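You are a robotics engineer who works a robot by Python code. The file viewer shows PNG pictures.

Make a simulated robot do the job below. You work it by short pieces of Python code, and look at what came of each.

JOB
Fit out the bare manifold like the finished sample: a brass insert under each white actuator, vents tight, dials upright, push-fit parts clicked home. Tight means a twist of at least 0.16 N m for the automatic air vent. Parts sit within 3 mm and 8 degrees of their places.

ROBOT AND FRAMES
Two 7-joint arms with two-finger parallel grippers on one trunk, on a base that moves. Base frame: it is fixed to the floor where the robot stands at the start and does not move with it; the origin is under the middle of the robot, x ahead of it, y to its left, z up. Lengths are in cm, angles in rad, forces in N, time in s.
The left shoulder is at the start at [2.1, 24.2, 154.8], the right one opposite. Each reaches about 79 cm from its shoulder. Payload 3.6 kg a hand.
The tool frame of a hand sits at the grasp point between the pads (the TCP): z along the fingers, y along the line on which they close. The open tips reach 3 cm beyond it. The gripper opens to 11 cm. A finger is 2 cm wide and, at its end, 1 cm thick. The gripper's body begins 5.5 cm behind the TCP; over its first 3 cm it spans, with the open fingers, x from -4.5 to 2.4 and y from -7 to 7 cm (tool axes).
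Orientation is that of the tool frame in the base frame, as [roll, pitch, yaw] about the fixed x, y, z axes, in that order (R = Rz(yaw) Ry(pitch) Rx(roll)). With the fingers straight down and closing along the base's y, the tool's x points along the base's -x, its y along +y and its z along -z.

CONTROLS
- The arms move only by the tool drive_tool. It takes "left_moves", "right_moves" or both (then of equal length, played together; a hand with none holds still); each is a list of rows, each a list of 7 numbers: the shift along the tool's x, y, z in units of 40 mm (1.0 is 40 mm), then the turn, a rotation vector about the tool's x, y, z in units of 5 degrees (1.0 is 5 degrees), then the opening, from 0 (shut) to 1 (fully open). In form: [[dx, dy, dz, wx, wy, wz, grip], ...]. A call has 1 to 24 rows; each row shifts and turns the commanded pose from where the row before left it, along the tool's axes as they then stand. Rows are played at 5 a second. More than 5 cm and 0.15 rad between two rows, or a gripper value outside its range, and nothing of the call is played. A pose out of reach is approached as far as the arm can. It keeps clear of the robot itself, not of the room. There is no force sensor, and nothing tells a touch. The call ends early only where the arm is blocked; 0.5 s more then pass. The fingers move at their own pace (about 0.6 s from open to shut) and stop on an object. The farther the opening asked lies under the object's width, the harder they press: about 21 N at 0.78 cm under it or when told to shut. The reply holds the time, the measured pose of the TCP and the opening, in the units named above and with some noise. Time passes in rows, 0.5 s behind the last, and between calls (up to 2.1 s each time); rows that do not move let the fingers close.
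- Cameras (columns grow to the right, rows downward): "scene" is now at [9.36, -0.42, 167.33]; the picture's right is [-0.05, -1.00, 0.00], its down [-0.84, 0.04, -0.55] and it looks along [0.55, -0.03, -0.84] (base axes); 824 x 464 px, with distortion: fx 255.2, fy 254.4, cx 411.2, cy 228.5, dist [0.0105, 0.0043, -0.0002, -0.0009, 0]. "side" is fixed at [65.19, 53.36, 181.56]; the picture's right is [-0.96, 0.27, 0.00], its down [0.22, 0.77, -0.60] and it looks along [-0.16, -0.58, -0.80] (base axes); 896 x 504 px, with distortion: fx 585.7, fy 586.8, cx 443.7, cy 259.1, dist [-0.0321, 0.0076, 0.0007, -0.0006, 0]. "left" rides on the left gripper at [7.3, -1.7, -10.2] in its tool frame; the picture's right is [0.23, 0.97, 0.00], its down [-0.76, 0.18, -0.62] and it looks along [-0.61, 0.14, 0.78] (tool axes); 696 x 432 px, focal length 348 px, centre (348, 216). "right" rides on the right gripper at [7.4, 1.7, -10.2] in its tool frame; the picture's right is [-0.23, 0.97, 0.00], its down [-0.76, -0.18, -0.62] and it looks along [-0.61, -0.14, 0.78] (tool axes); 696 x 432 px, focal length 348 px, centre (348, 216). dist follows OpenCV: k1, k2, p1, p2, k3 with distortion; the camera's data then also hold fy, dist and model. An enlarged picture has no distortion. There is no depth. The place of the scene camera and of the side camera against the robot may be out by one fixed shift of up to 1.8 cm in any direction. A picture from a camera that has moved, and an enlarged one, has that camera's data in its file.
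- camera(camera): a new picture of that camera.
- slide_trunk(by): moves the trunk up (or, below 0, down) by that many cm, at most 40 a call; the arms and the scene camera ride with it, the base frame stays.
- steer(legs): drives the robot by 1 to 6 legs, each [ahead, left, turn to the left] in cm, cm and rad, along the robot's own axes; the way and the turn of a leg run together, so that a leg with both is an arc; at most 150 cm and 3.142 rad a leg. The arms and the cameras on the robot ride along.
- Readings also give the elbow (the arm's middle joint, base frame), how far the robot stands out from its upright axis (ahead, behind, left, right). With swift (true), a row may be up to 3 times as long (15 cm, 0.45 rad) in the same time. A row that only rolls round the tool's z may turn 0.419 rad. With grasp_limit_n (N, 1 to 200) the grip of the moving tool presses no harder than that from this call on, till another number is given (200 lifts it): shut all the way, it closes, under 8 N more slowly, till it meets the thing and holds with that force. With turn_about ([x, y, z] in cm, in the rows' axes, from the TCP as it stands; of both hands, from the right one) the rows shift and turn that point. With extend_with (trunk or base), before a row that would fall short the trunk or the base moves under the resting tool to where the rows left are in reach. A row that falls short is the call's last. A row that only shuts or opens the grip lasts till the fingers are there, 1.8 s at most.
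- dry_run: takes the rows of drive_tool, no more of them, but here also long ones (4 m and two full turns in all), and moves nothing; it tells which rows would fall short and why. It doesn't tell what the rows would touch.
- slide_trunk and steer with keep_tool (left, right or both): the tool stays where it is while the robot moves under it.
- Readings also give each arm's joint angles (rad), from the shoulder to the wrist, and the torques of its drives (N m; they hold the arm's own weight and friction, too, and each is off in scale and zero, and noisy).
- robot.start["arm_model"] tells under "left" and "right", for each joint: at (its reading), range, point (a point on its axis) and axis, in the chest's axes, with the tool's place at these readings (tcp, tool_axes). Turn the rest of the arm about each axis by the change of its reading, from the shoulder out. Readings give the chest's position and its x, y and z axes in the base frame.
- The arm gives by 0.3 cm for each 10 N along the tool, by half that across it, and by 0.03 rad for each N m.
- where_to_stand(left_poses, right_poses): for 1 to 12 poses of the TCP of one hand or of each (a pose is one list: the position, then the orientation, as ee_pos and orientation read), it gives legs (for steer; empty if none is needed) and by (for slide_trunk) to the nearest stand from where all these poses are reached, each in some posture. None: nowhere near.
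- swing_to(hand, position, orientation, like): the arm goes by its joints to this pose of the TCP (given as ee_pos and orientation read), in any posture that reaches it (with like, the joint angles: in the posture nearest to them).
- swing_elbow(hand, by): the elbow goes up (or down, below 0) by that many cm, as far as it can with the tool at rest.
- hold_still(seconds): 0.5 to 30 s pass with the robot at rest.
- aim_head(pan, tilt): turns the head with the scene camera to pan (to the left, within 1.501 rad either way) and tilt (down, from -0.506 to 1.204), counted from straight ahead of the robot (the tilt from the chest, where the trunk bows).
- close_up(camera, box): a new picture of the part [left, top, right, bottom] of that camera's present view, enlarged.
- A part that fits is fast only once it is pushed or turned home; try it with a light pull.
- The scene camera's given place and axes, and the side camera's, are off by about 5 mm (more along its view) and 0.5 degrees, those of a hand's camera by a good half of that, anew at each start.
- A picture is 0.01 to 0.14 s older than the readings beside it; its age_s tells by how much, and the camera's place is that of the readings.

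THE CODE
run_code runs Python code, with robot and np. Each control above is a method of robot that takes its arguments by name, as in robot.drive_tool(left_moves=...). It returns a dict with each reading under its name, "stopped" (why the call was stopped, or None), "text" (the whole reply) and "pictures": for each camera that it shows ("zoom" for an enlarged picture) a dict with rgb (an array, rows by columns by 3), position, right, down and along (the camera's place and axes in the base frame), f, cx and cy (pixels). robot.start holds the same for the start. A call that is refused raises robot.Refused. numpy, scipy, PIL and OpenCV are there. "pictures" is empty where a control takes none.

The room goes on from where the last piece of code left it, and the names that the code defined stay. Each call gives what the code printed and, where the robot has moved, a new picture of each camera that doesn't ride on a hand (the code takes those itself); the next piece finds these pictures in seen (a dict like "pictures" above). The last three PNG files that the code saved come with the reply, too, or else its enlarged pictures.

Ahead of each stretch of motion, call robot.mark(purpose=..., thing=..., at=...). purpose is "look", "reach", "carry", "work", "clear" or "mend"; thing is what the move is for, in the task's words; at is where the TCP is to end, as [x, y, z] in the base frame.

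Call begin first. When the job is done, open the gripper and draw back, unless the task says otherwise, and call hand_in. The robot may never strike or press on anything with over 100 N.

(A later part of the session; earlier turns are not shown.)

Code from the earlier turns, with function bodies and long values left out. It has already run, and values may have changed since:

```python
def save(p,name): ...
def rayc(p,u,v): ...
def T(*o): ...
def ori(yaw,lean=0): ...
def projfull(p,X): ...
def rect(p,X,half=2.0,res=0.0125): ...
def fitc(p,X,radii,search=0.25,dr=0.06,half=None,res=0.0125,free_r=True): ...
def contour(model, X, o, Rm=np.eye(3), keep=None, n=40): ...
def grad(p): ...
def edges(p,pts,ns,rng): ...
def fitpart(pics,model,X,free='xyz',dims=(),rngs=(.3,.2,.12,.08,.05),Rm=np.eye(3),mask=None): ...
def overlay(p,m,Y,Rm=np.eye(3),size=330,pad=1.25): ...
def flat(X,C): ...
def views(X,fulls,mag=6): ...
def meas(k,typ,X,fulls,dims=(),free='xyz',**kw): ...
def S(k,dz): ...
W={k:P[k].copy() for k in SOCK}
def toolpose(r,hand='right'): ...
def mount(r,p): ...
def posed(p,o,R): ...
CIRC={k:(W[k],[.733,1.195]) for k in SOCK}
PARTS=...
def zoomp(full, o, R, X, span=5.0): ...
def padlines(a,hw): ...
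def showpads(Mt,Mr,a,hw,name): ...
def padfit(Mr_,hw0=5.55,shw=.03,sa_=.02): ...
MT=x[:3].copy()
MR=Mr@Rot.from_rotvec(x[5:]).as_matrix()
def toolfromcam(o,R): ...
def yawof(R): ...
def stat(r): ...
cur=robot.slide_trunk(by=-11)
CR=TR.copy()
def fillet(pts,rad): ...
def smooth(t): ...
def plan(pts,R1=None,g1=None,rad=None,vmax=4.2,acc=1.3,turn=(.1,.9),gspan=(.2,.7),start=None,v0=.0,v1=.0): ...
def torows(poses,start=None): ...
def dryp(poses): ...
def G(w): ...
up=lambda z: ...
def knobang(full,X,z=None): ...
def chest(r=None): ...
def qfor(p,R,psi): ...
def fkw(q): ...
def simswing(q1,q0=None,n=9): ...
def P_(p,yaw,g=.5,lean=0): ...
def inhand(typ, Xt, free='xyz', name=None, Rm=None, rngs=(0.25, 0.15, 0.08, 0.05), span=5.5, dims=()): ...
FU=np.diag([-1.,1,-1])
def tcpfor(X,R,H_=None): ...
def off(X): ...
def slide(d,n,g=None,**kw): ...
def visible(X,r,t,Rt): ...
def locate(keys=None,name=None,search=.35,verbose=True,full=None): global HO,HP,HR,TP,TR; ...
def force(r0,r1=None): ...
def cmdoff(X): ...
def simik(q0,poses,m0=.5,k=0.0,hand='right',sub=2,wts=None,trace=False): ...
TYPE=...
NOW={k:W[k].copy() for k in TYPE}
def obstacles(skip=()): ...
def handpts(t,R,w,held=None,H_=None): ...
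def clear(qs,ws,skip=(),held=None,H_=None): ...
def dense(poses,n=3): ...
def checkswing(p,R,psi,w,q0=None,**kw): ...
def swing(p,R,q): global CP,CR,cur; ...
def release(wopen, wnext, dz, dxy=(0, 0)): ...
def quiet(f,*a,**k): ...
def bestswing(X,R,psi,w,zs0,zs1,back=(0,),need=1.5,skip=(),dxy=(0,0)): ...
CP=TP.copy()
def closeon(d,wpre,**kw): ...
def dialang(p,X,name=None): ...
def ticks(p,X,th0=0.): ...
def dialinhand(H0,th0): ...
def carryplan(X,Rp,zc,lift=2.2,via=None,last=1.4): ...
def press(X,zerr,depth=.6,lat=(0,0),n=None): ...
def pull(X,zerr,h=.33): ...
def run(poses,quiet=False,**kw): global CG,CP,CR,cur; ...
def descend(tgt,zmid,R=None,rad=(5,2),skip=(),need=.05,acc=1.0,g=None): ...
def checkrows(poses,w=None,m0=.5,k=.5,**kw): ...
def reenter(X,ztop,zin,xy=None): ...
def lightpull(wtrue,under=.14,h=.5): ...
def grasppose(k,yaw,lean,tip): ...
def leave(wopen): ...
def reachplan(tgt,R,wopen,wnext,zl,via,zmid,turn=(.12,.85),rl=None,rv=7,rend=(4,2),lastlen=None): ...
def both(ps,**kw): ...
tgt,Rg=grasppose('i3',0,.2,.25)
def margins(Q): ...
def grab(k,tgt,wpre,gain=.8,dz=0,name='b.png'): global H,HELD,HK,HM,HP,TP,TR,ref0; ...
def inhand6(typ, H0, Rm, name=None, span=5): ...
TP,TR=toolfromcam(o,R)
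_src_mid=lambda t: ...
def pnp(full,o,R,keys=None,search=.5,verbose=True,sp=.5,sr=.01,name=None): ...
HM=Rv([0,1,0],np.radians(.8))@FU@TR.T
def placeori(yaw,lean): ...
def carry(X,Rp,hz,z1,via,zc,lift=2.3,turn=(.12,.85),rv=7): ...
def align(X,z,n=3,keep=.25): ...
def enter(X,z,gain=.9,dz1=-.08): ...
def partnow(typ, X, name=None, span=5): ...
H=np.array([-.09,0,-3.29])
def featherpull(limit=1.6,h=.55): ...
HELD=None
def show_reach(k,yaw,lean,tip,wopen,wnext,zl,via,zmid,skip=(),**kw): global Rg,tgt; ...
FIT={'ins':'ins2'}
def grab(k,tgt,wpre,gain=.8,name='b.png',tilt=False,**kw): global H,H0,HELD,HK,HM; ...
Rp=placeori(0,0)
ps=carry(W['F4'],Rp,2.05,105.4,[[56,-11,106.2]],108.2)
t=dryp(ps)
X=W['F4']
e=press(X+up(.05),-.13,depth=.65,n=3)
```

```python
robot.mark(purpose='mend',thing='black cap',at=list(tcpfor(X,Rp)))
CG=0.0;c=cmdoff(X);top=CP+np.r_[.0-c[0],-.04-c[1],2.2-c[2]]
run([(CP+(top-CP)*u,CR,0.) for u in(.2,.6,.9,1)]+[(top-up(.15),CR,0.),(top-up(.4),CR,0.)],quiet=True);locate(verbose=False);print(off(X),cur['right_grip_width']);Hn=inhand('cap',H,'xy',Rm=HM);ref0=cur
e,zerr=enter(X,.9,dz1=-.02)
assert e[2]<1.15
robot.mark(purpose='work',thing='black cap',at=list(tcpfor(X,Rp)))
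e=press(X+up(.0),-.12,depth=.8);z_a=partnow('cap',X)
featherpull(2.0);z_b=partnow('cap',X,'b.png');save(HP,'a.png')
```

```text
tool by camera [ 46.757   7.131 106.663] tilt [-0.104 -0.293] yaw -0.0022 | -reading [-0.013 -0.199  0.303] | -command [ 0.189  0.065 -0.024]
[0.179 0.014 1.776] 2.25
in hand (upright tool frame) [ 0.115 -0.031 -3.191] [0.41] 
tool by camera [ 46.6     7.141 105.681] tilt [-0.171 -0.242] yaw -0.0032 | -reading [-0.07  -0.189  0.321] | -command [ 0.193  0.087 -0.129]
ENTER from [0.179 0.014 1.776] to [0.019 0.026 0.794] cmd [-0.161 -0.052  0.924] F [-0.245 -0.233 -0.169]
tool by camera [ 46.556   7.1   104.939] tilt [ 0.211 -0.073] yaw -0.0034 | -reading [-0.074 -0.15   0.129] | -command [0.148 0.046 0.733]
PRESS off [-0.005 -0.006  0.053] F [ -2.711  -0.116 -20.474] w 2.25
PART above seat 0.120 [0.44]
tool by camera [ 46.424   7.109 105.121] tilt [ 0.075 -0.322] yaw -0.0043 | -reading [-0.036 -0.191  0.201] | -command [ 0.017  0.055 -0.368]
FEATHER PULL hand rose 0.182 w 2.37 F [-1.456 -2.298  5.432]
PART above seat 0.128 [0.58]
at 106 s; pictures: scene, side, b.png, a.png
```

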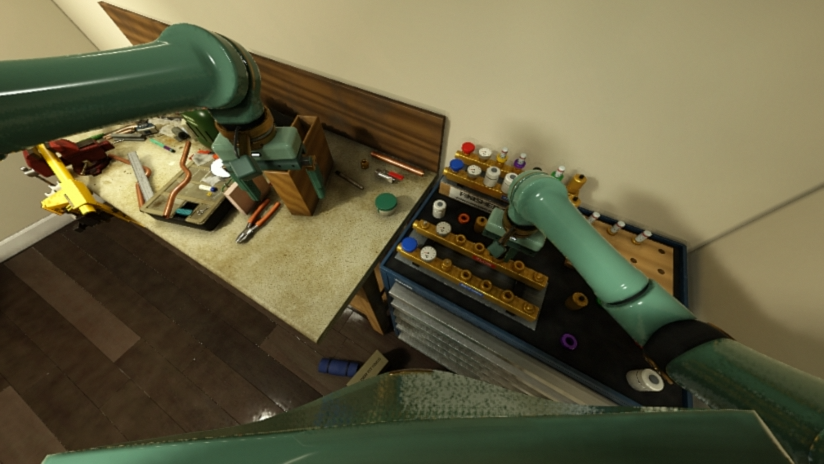

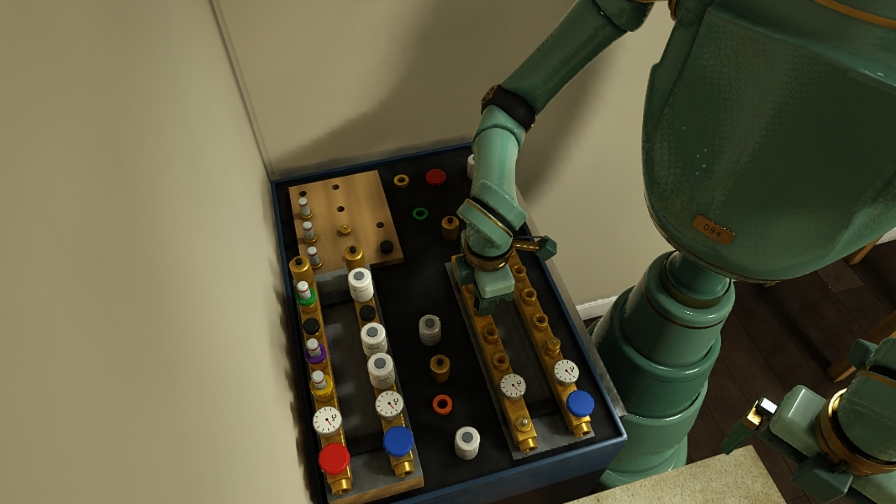

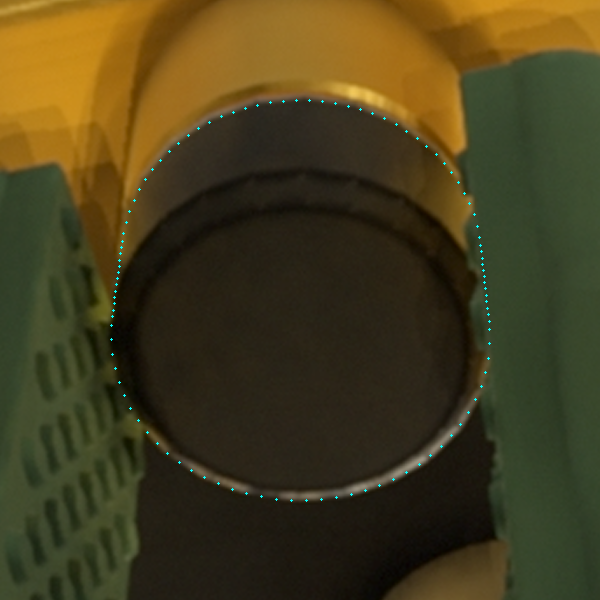

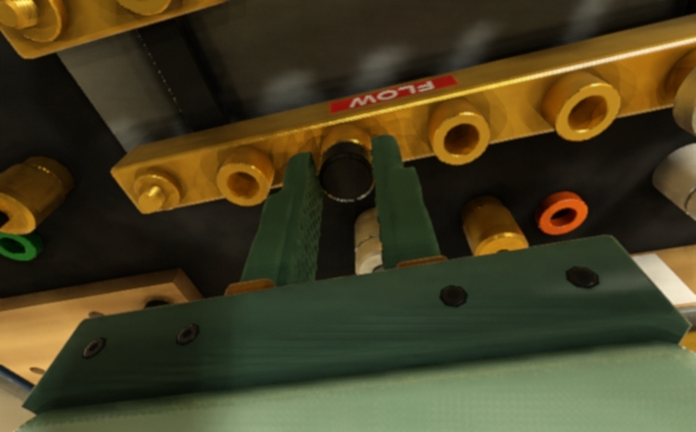

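```python
NOW['cap2']=W['F4'].copy();HELD=None
PARTS['capF4']=(W['F4']+up(.04),'cap');PARTS['insR2']=(W['R2']+up(.05),'ins2')
ps=show_reach('i2',0,0,.25,3.0,3.1,107.2,[[56,-7,105.6]],103.8)
def lift(wopen,wnext,z,dxy=(0,0)):
    a=leave(wopen);p0=a[-1][0];dz=z-p0[2]
    return a+plan([p0+up(dz*.65),np.r_[p0[:2]+np.array(dxy),z]],None,G(wnext),rad=[dz*.3],gspan=(.5,.95),start=a[-1])
def bestswing(X,R,psi,wopen,w,zs0,zs1,back=(0,),need=1.5,skip=(),side=(0,)):
    best=None
    for z0 in zs0:
        ql=simik(cur['right_joint angles'],lift(wopen,w,z0),0,0)[-1]
        for z1 in zs1:
            for b in back:
              for sy in side:
                cost=z0+z1+.7*np.hypot(b,sy)
                if best is not None and cost>=best[0]: continue
                p=np.array([X[0]-b,X[1]+sy,z1]);s=qfor(p,R,psi)
                if s is None or s[1]<.15: continue
                q,c=quiet(checkswing,p,R,psi,w,ql,skip=skip)
                if c>=need: best=(cost,z0,p,c)
    print('best',best);return best
for psi in(15,25): b=bestswing(W['i2'],ori(0),psi,3.0,3.1,(107.5,108.5,110),(104,105,106.5,108),(0,2,4,6,8),need=1.3)
```

```text
psi [40, 41, 43, 47, 48, 48, 46] q end [ 0.389  0.732 -0.109  1.122  1.311 -1.863  0.937] elbow [ 37.176 -25.321 123.253] min elbow y -26.8 min margin 0.45
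  clearance [('cap2', (0.28, 2, 39)), ('tray', (0.32, 41, 32)), ('F4', (0.65, 0, 39)), ('F5', (1.42, 0, 14)), ('F3', (1.44, 0, 38))]
dry 14 every row is in reach
best (np.float64(215.3), 107.5, array([ 60.899, -17.434, 105.   ]), 1.46)
best (np.float64(215.4), 107.5, array([ 62.899, -17.434, 106.5  ]), 1.37)
at 106 s; pictures: scene, side
```

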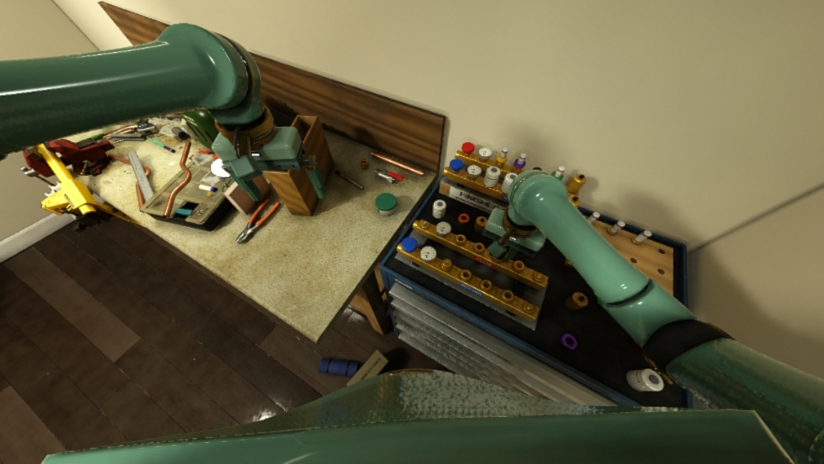

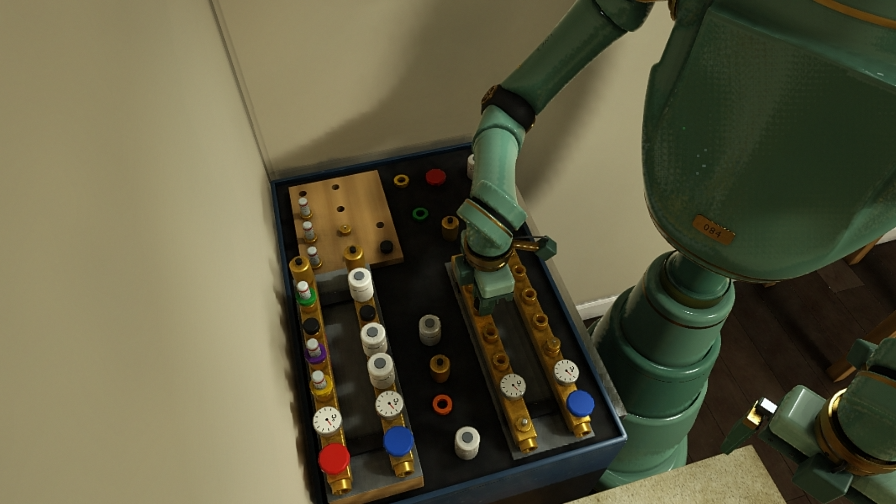

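```python
robot.mark(purpose='reach',thing='brass insert',at=list(tgt))
run(ps,grasp_limit_n=200);locate();print('to target',TP-tgt)
assert np.abs(TP-tgt).max()<.35
grab('i2',tgt,2.65)
X=W['R3'];Rp=placeori(0.0,0);ps=carry(X,Rp,2.05,105.4,[[55,-7,106.8]],108.4)
Q=checkrows(ps,w=2.0,m0=0,k=0,skip=['i2'],held=(.7,-1.55),H_=H);t=dryp(ps)
```

```text
t 109.7 pos [64.89, -17.36, 100.66] ori [3.141, -0.001, -3.141] w 3.11 elbow [37.44, -25.47, 123.25] psi 48 
  q [0.391, 0.745, -0.131, 1.115, 1.325, -1.845, 0.934] tau [11.01, 10.38, 4.8, 4.84, 0.13, 0.13, 0.06] chest [2.12, 5.66, 143.78] stopped None
pnp ['h_dial2', 'h_cap2', 'i1', 'i2'] rms 0.14 sd [0.029 0.029 0.028]
tool by camera [ 64.815 -17.546 100.904] tilt [-0.105  0.021] yaw -0.0011 | -reading [-0.075 -0.186  0.244] | -command [-0.034 -0.122 -0.166]
to target [-0.084 -0.112 -0.086]
tool by camera [ 64.826 -17.401 101.098] tilt [-0.02  -0.039] yaw -0.0012 | -reading [-0.004 -0.211  0.118] | -command [-0.091 -0.067 -0.041]
w 2.01 moved [0.011 0.145 0.194] asked [0.067 0.09  0.069] expected [ 0.075 -0.03  -3.358] F [-0.58  -0.319  1.127]
in hand (upright tool frame) [ 0.151 -0.02  -3.358] [0.72] 
  psi [48, 48, 50, 50, 48, 45, 42, 39] q end [ 0.453  0.422 -0.794  1.967  1.629 -2.499  2.491] elbow [ 34.533 -15.489 118.296] min elbow y -27.6 min margin 0.35
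  clearance [('tray', (-1.37, 0, 51)), ('mat', (0.28, 0, 51)), ('R3', (0.57, 44, 51)), ('F5', (0.84, 27, 54)), ('cap2', (1.13, 31, 52))]
dry 15 every row is in reach
at 110 s; pictures: scene, side, a.png, b.png
```

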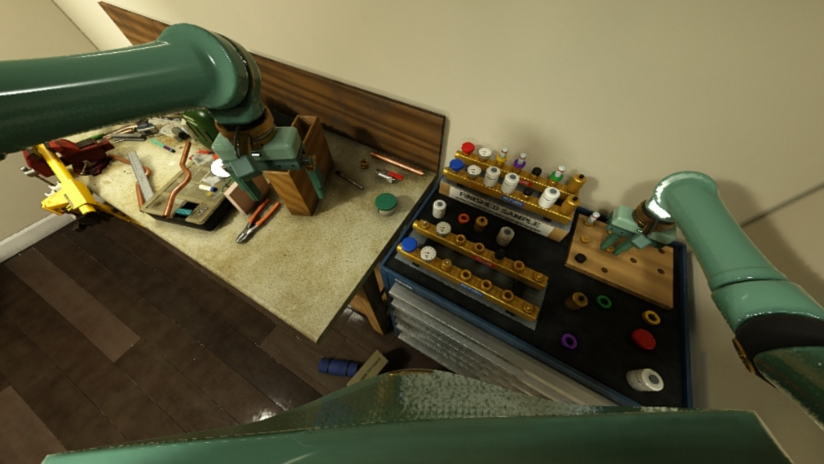

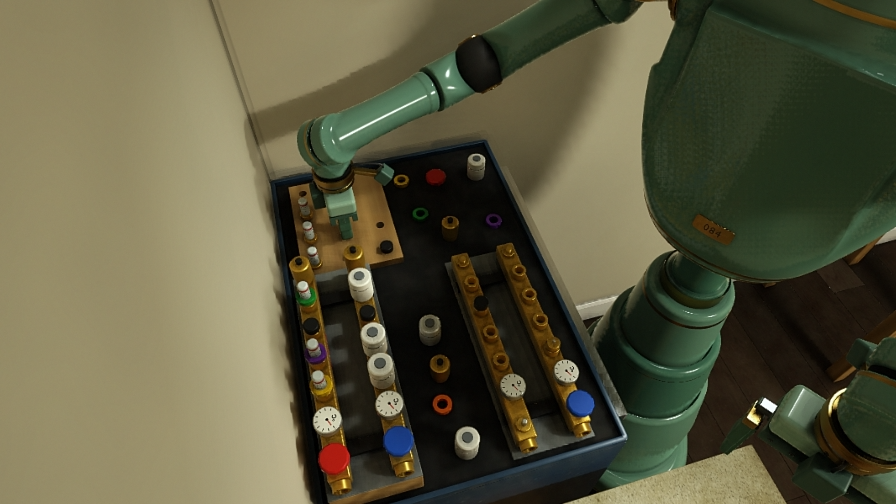

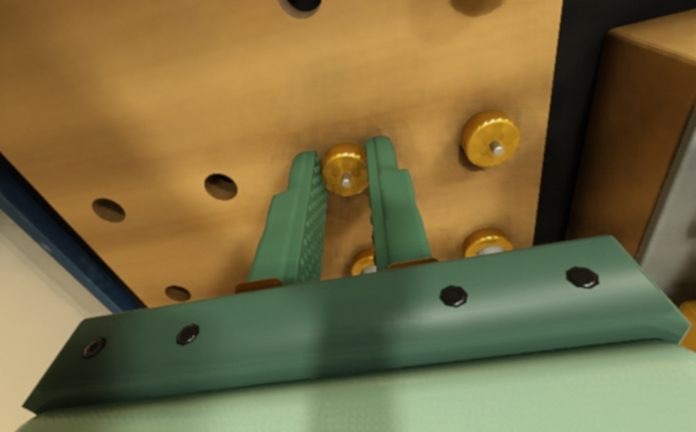

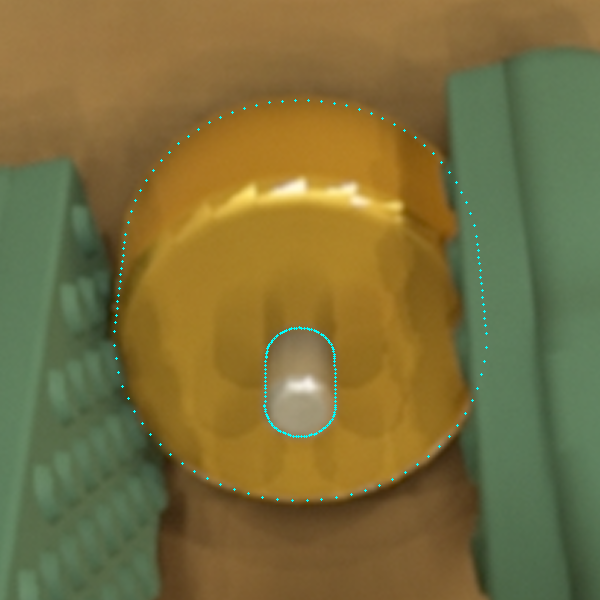

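```python
ps=carry(X,Rp,2.05,105.4,[[55,-7,107.4]],108.7)
robot.mark(purpose='carry',thing='brass insert',at=list(tcpfor(X,Rp)))
run(ps);CIRC.pop('R3');locate();ref0=cur;print('off',off(X));Hn=inhand('ins2',H,'xy',Rm=HM)
e=align(X,1.68);ref0=cur
assert np.hypot(*e[:2])<.13
e,zerr=enter(X,.8)
assert e[2]<1.1
robot.mark(purpose='work',thing='brass insert',at=list(tcpfor(X,Rp)))
e=press(X+up(.05),zerr,depth=.75);z_a=partnow('ins2',X)
featherpull(1.6);z_b=partnow('ins2',X,'b.png');save(HP,'a.png')
```

```text
t 113.8 pos [38.12, 12.3, 106.91] ori [-3.141, -0.002, -3.141] w 2.01 elbow [35.49, -15.65, 118.95] psi 43 
  q [0.492, 0.454, -0.845, 1.963, 1.623, -2.429, 2.478] tau [10.54, 1.05, 5.27, 5.18, 0.1, 0.16, -0.03] chest [2.21, 5.68, 143.72] stopped None
pnp ['F2', 'R4', 'R5', 'dR1', 'ventB', 'F0', 'insR2'] rms 0.53 sd [0.021 0.017 0.017]
tool by camera [ 38.175  12.249 107.07 ] tilt [-0.242 -0.102] yaw -0.0022 | -reading [ 0.055 -0.051  0.16 ] | -command [ 0.116  0.12  -0.112]
off [0.053 0.126 2.017]
in hand (upright tool frame) [ 0.159 -0.021 -3.358] [0.47] 
tool by camera [ 38.083  12.082 106.721] tilt [-0.143 -0.047] yaw -0.0027 | -reading [ 0.053 -0.178  0.151] | -command [ 0.027 -0.018 -0.101]
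ALIGN from [0.053 0.126 2.017] to [-0.034 -0.038  1.667] cmd [-0.053 -0.018  1.769] F [ 0.023  0.508 -1.178]
tool by camera [ 38.175  12.074 105.792] tilt [-0.086 -0.006] yaw -0.0024 | -reading [ 0.045 -0.186  0.192] | -command [ 0.089 -0.06  -0.163]
ENTER from [-0.034 -0.038  1.667] to [ 0.062 -0.043  0.738] cmd [-0.023  0.015  0.901] F [-0.495 -0.993  1.472]
tool by camera [ 38.221  12.11  104.941] tilt [-0.032  0.03 ] yaw -0.0030 | -reading [-0.049 -0.22   0.151] | -command [ 0.135 -0.024  0.487]
PRESS off [ 0.111 -0.005 -0.162] F [  1.418   2.258 -14.291] w 1.97
PART above seat 0.126 [0.71]
tool by camera [ 38.176  12.212 105.371] tilt [ 0.027 -0.311] yaw -0.0031 | -reading [-0.084 -0.128  0.201] | -command [ 0.09   0.078 -0.12 ]
FEATHER PULL hand rose 0.430 w 2.09 F [-0.152  1.84   0.783]
PART above seat 0.491 [0.27]
at 119 s; pictures: scene, side, b.png, a.png
```

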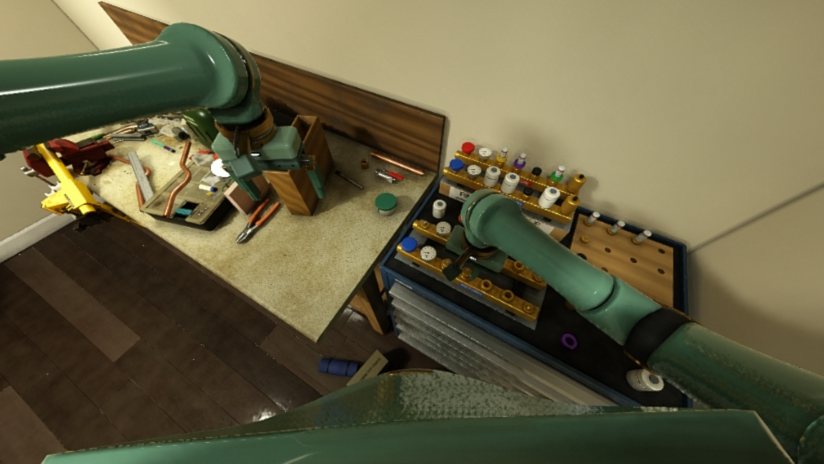

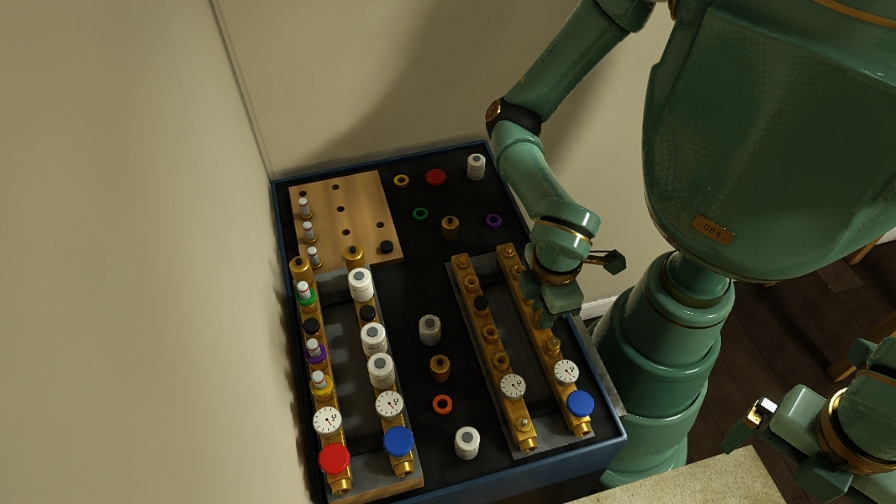

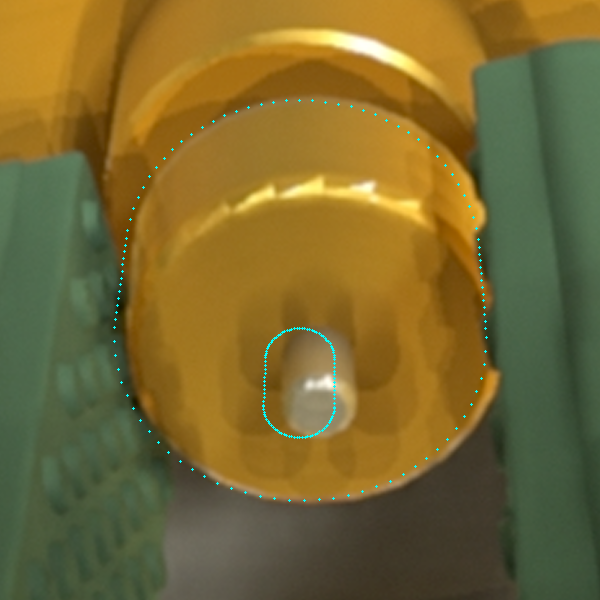

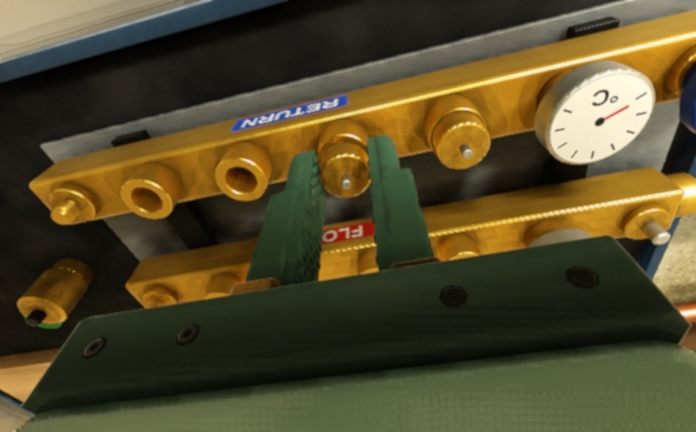

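```python
robot.mark(purpose='work',thing='brass insert',at=list(X+up(4.15)))
c0=CP+[0,-.06,-.62];cx=np.r_[X[:2]-[.06,.0],0]
run([((CP+c0)/2,CR,0.),(c0,CR,0.)],quiet=True)
top=np.r_[cx[:2],101.74+1.1+3+.25+.12]
run([(c0,CR,G(2.7)),(c0+(top-c0)*.3,CR,G(2.7)),(c0+(top-c0)*.8,CR,G(2.7)),(top,CR,G(2.7))],quiet=True,grasp_limit_n=200);HELD=None
locate(verbose=False,full='a.png');print('tip above head',TP[2]-3-102.84,TP[:2]-X[:2]);partnow('ins2',X,'b.png')
```

```text
tool by camera [ 38.351  12.147 106.074] tilt [ 0.025 -0.159] yaw -0.0037 | -reading [-0.009 -0.143  0.314] | -command [ 0.152  0.051 -0.136]
tip above head 0.23420795343824352 [0.092 0.051]
PART above seat 0.037 [0.46]
at 121 s; pictures: scene, side, a.png, b.png
```

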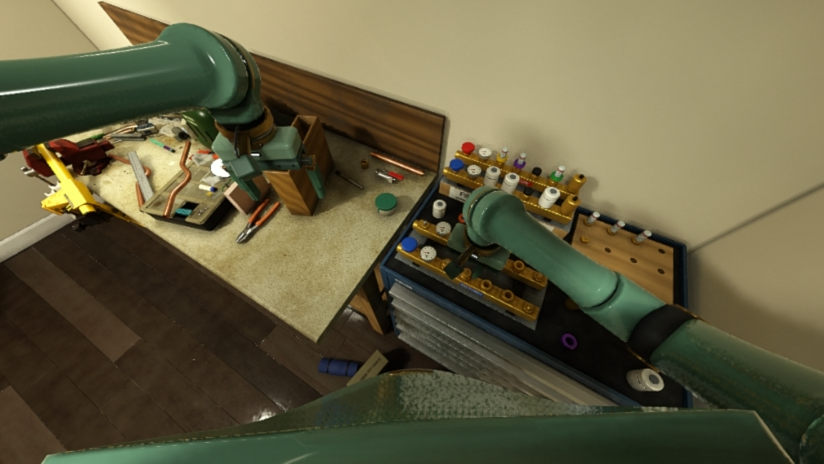

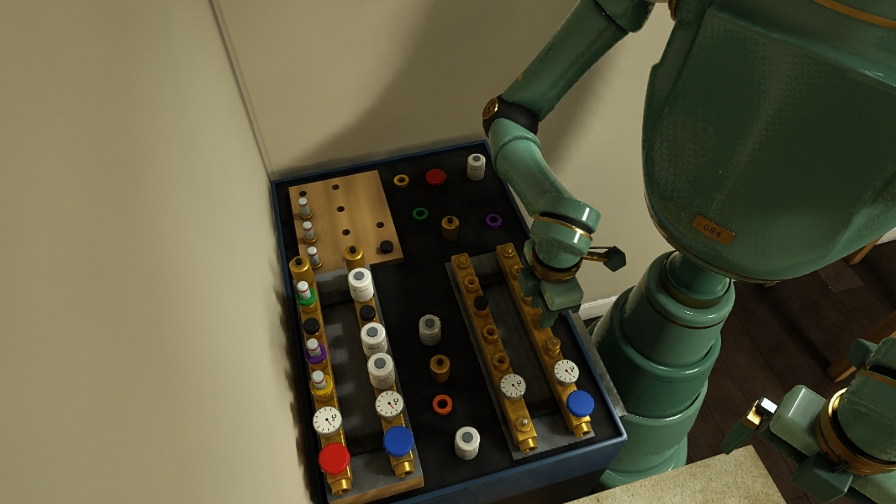

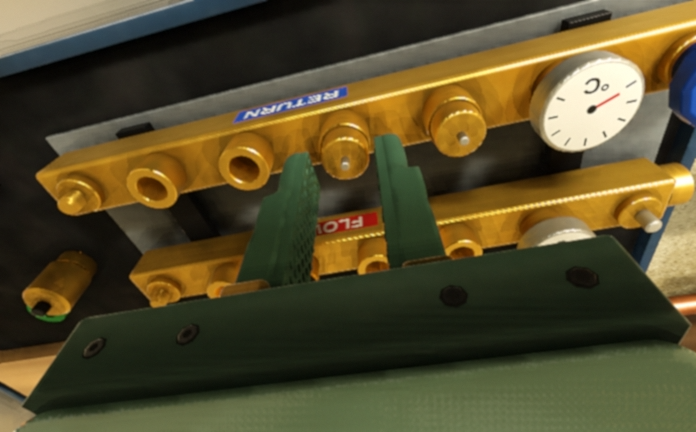

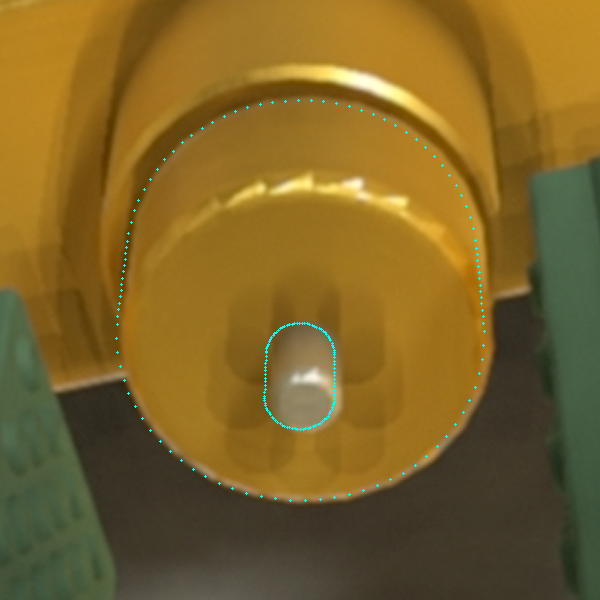

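```python
ref0=cur;c1=CP+[-.06,-.03,0]
run([(c1,CR,G(.62))]+[(c1-up(d),CR,G(.62)) for d in(.3,.7,1.1,1.35)],quiet=True);locate(verbose=False);print('tip above head',TP[2]-3-102.84,'F',force(ref0),cur['right_grip_width'])
base=np.r_[CP[:2],TP[2]+.1];z0=TP[2]
run([((CP+base)/2,CR,CG),(base,CR,CG),(base,CR,0.),(base+up(.3),CR,0.),(base+up(.6),CR,0.)],quiet=True,grasp_limit_n=2.0)
locate(verbose=False,full='a.png');print('hand rose',TP[2]-z0,'w',cur['right_grip_width'],'F',force(ref0));partnow('ins',X,'b.png')
```

```text
tool by camera [ 38.258  12.089 105.909] tilt [0.366 0.12 ] yaw -0.0025 | -reading [-0.022 -0.141  0.159] | -command [0.119 0.023 1.049]
tip above head 0.06878488666001203 F [  2.257   7.45  -37.173] 0.59
tool by camera [ 38.206  12.087 106.483] tilt [ 0.073 -0.169] yaw -0.0023 | -reading [ 0.106 -0.213  0.223] | -command [ 0.067  0.02  -0.126]
hand rose 0.5740355009159401 w 0.36 F [ 0.301  1.333 -1.207]
PART above seat -0.281 [0.24]
at 124 s; pictures: scene, side, a.png, b.png
```

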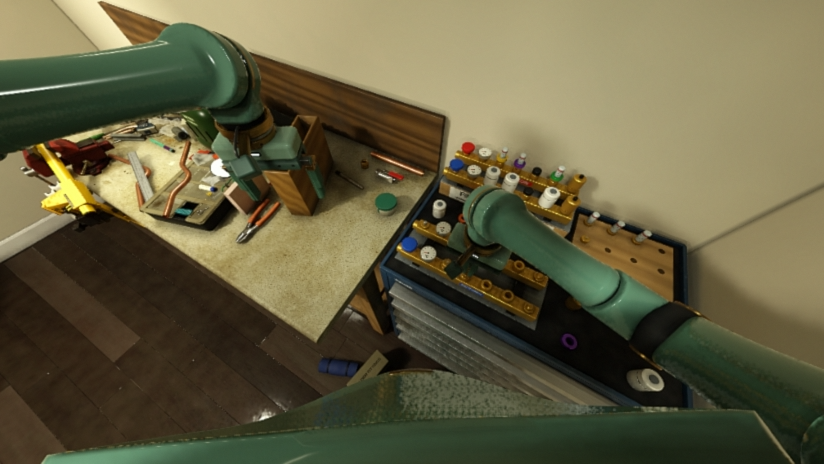

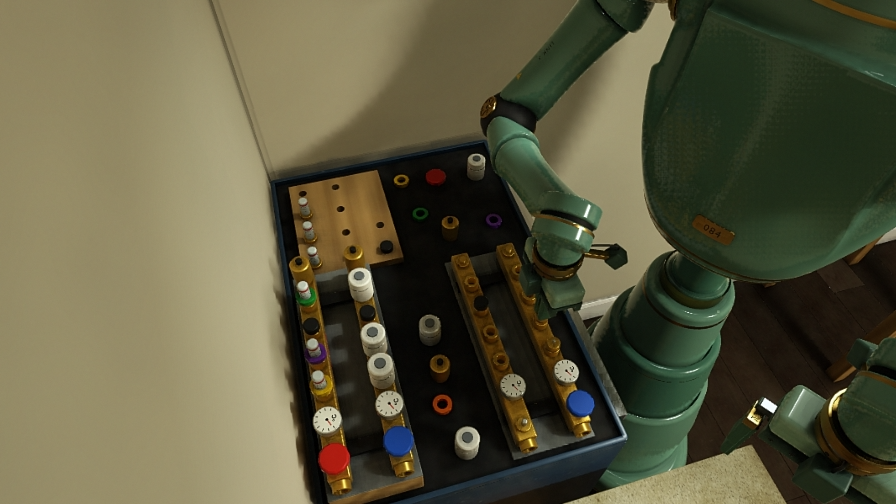

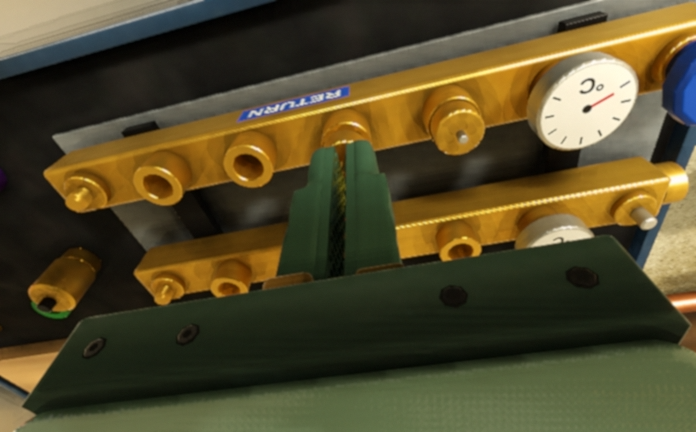

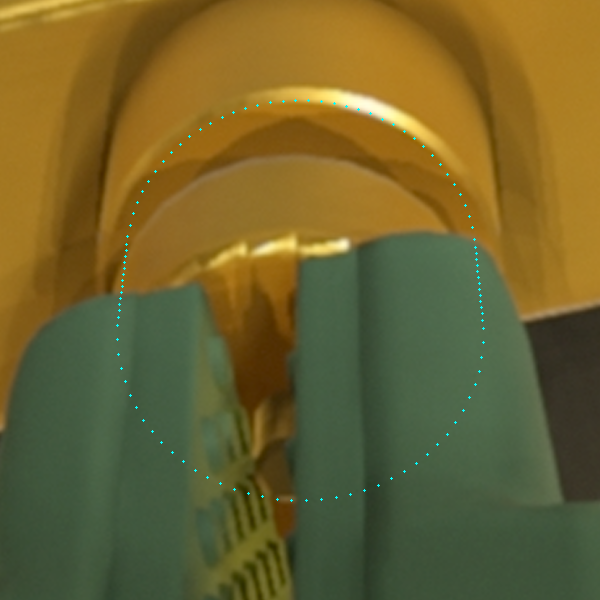

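```python
robot.mark(purpose='carry',thing='brass insert',at=list(TP-up(.5)))
run(slide([0,0,-.52],3),quiet=True);locate(verbose=False);print('tip above head',TP[2]-3-102.84,'F',force(ref0))
NOW['i2']=X.copy();HELD=None;PARTS['insR3']=(W['R3']+up(.05),'ins2')
ps=show_reach('i1',0,0,.25,1.6,3.1,107.8,[[56,-9,106]],103.8)
```

```text
tool by camera [ 38.209  12.066 105.971] tilt [ 0.182 -0.154] yaw -0.0024 | -reading [ 0.049 -0.254  0.221] | -command [ 0.07  -0.    -0.118]
tip above head 0.13058604108265115 F [-1.291 -0.002 -0.499]
  psi [41, 43, 46, 50, 54, 53, 48, 47] q end [ 0.483  0.685 -0.261  1.127  1.316 -1.863  1.065] elbow [ 38.406 -22.792 123.228] min elbow y -28.2 min margin 0.41
  clearance [('i2', (-0.29, 0, 39)), ('SR6', (-0.0, 35, 40)), ('tray', (0.32, 44, 8)), ('sbase', (0.77, 34, 25)), ('cap2', (1.16, 18, 25))]
dry 15 every row is in reach
at 125 s; pictures: scene, side, 1076_zoom.png, 1077_zoom.png, 1078_zoom.png
```

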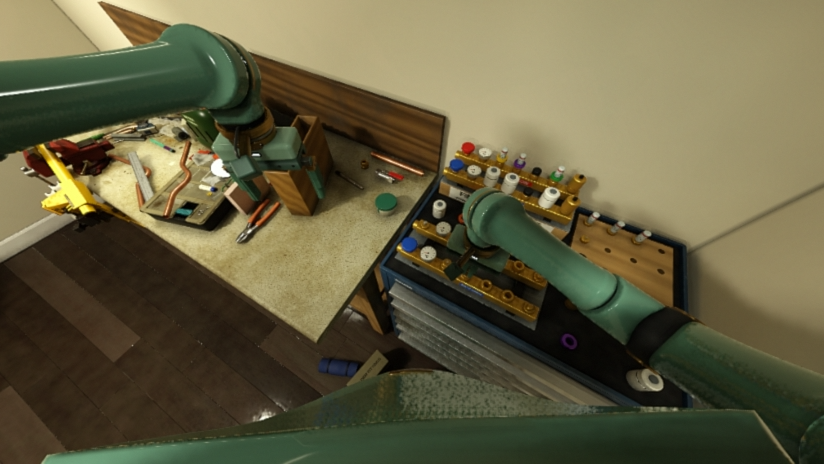

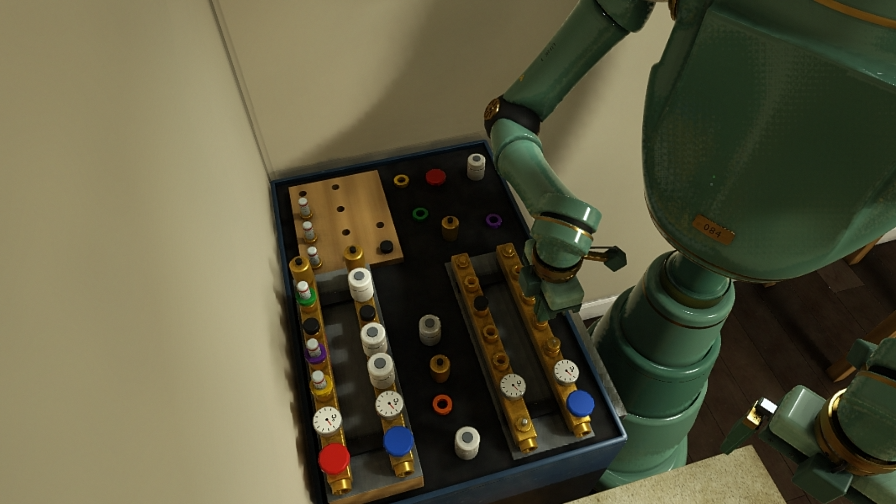

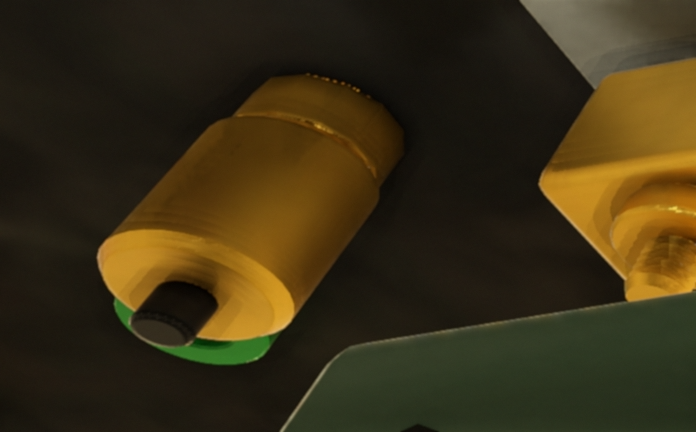

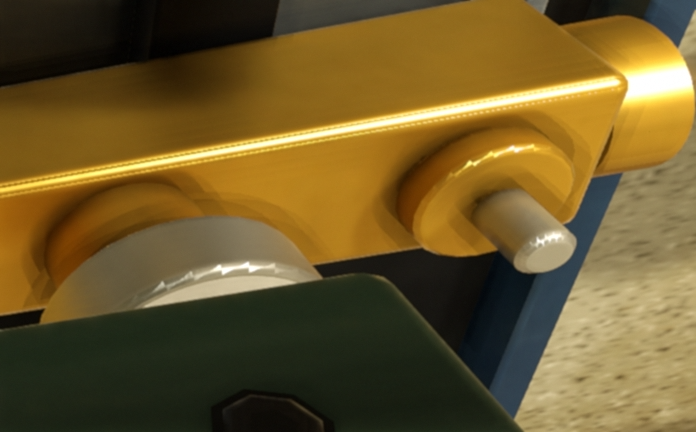

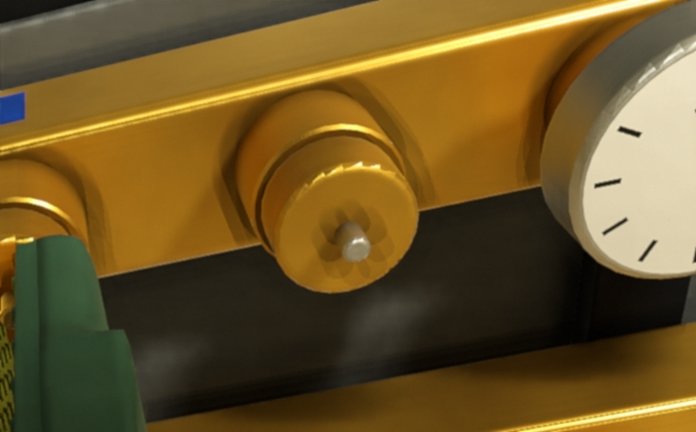

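```python
pt=posed(HP,MT,MR)
for uv in((82,320),(612,238)):
    o,d=rayc(pt,*uv);print('rail corner',o+d*(-5.5-o[2])/d[2])
ps=show_reach('i1',1.35,0,.25,1.6,3.1,107.8,[[53.5,-1,106.4],[59,-13,105]],103.6,rv=5,rend=(3,2))
```

```text
rail corner [ 2.237 -5.568 -5.5  ]
rail corner [ 2.152  5.533 -5.5  ]
  psi [41, 43, 45, 47, 48, 49, 52, 53, 47, 46] q end [ 0.482  0.681 -0.254  1.127  1.312 -1.867 -0.286] elbow [ 38.37  -22.722 123.161] min elbow y -28.2 min margin 0.41
  clearance [('i2', (-0.29, 0, 39)), ('tray', (0.32, 56, 32)), ('cap2', (1.02, 21, 25)), ('R3', (1.28, 0, 39)), ('wallR', (1.93, 44, 51))]
dry 19 every row is in reach
at 125 s; pictures: scene, side
```

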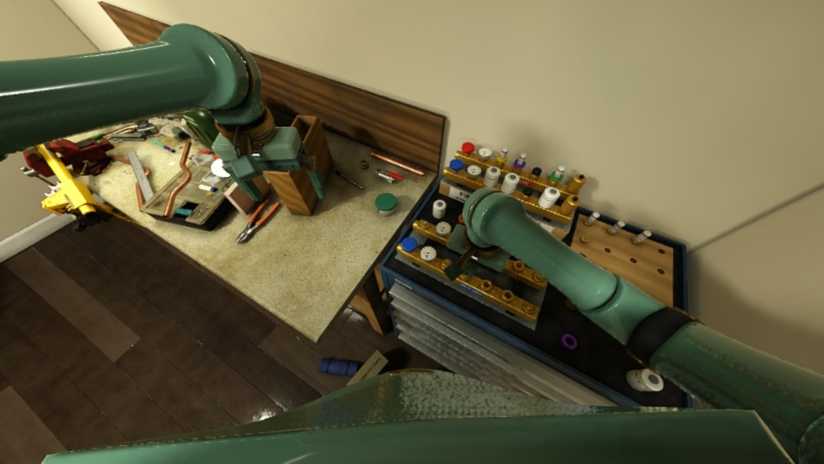

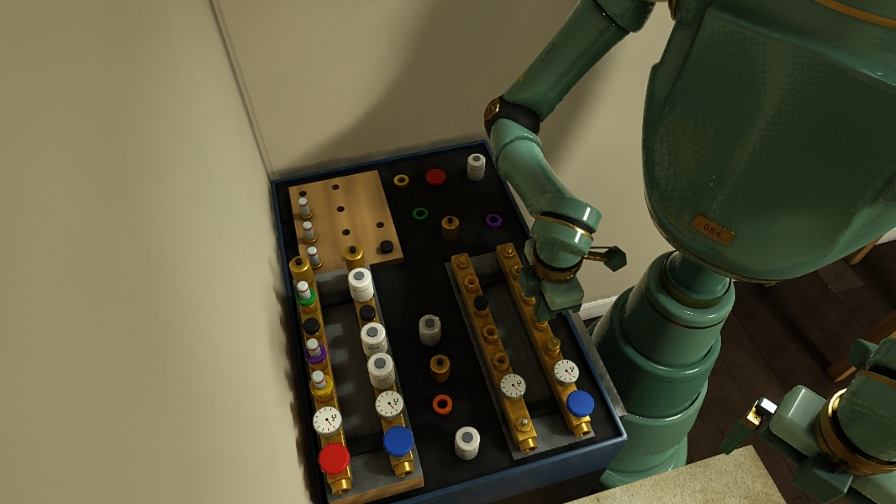

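```python
ps=show_reach('i1',1.35,0,.25,1.6,3.1,107.8,[[54,0,106.3],[59,-11.6,104.2]],103.2,rv=5,rend=(3,1.6),turn=(.1,.75))
Q=simik(cur['right_joint angles'],ps,0,0)
assert min(fkw(q)[2][1] for q in Q)>-27.8
```

```text
psi [41, 43, 44, 46, 46, 47, 50, 53, 48, 46] q end [ 0.483  0.684 -0.259  1.127  1.315 -1.864 -0.285] elbow [ 38.396 -22.769 123.208] min elbow y -27.3 min margin 0.41
  clearance [('i2', (-0.29, 0, 39)), ('tray', (0.32, 56, 32)), ('cap2', (0.91, 23, 38)), ('SR6', (1.11, 38, 16)), ('sbase', (1.17, 42, 1))]
dry 19 every row is in reach
at 125 s; pictures: scene, side
```

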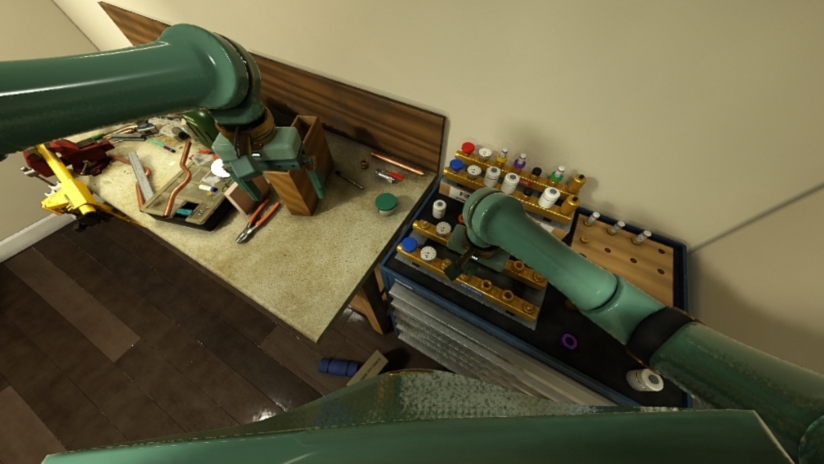

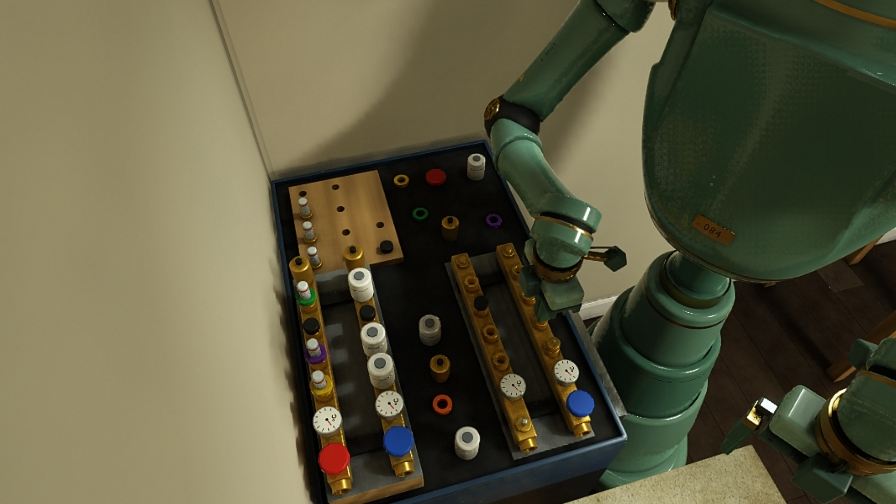

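```python
ps=show_reach('i1',1.35,0,.25,1.6,3.1,108.3,[[53.7,0,106.5],[58.6,-11.9,104.2]],103.2,rv=5,rend=(3,1.6),turn=(.1,.75))
robot.mark(purpose='reach',thing='brass insert',at=list(tgt))
run(ps,grasp_limit_n=200);locate();print('to target',TP-tgt)
assert np.abs(TP-tgt).max()<.35
grab('i1',tgt,2.65,gain=.6)
X=W['R5'];Rp=placeori(1.0,0);ps=carry(X,Rp,2.05,105.4,[[56,-10.5,106.0],[48,-3,108.3]],108.3,rv=5)
Q=checkrows(ps,w=2.0,m0=0,k=0,skip=['i1'],held=(.7,-1.55),H_=H);print(margins(Q));t=dryp(ps)
```

```text
psi [41, 43, 45, 45, 46, 47, 49, 52, 47, 45] q end [ 0.48   0.674 -0.24   1.127  1.303 -1.875 -0.289] elbow [ 38.299 -22.588 123.03 ] min elbow y -27.5 min margin 0.40
  clearance [('i2', (-0.29, 0, 39)), ('tray', (0.32, 56, 32)), ('cap2', (1.2, 23, 38)), ('R3', (1.28, 0, 39)), ('SR6', (1.48, 38, 16))]
dry 19 every row is in reach
t 130.3 pos [64.96, -11.4, 100.83] ori [-3.141, -0.003, -1.789] w 3.07 elbow [38.28, -23.07, 123.3] psi 49 
  q [0.48, 0.698, -0.279, 1.133, 1.326, -1.848, -0.284] tau [12.51, 8.51, 4.96, 4.69, 0.16, 0.02, 0.02] chest [2.12, 5.68, 143.77] stopped None
pnp ['h_i2', 'cap1', 'i1', 'm1', 'm2'] rms 0.31 sd [0.027 0.025 0.024]
tool by camera [ 64.786 -11.623 101.02 ] tilt [ 0.163 -0.018] yaw 1.3503 | -reading [-0.174 -0.223  0.19 ] | -command [-0.066 -0.185 -0.05 ]
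to target [-0.116 -0.175  0.03 ]
tool by camera [ 64.926 -11.554 101.056] tilt [-0.027 -0.035] yaw 1.3508 | -reading [ 0.006 -0.284  0.216] | -command [ 0.005 -0.222 -0.014]
w 1.95 moved [0.14  0.069 0.036] asked [ 0.069  0.105 -0.   ] expected [ 0.101  0.046 -3.316] F [ 0.332  0.076 -0.554]
in hand (upright tool frame) [ 0.129 -0.015 -3.316] [0.66] 
  psi [48, 49, 55, 56, 54, 51] q end [ 0.238  0.716 -0.65   2.213  1.603 -2.342  1.342] elbow [ 33.409 -25.969 120.392] min elbow y -29.6 min margin 0.29
  clearance [('tray', (-1.35, 0, 51)), ('mat', (0.3, 0, 51)), ('wallR', (0.47, 17, 59)), ('R5', (0.57, 35, 51)), ('F6', (1.23, 22, 55))]
[(6, 0.98), (6, 0.91), (6, 0.84), (6, 0.8), (6, 0.77), (4, 0.68), (4, 0.57), (4, 0.46), (4, 0.37), (4, 0.31), (4, 0.29), (4, 0.3)]
dry 12 every row is in reach
at 131 s; pictures: scene, side, a.png, b.png
```

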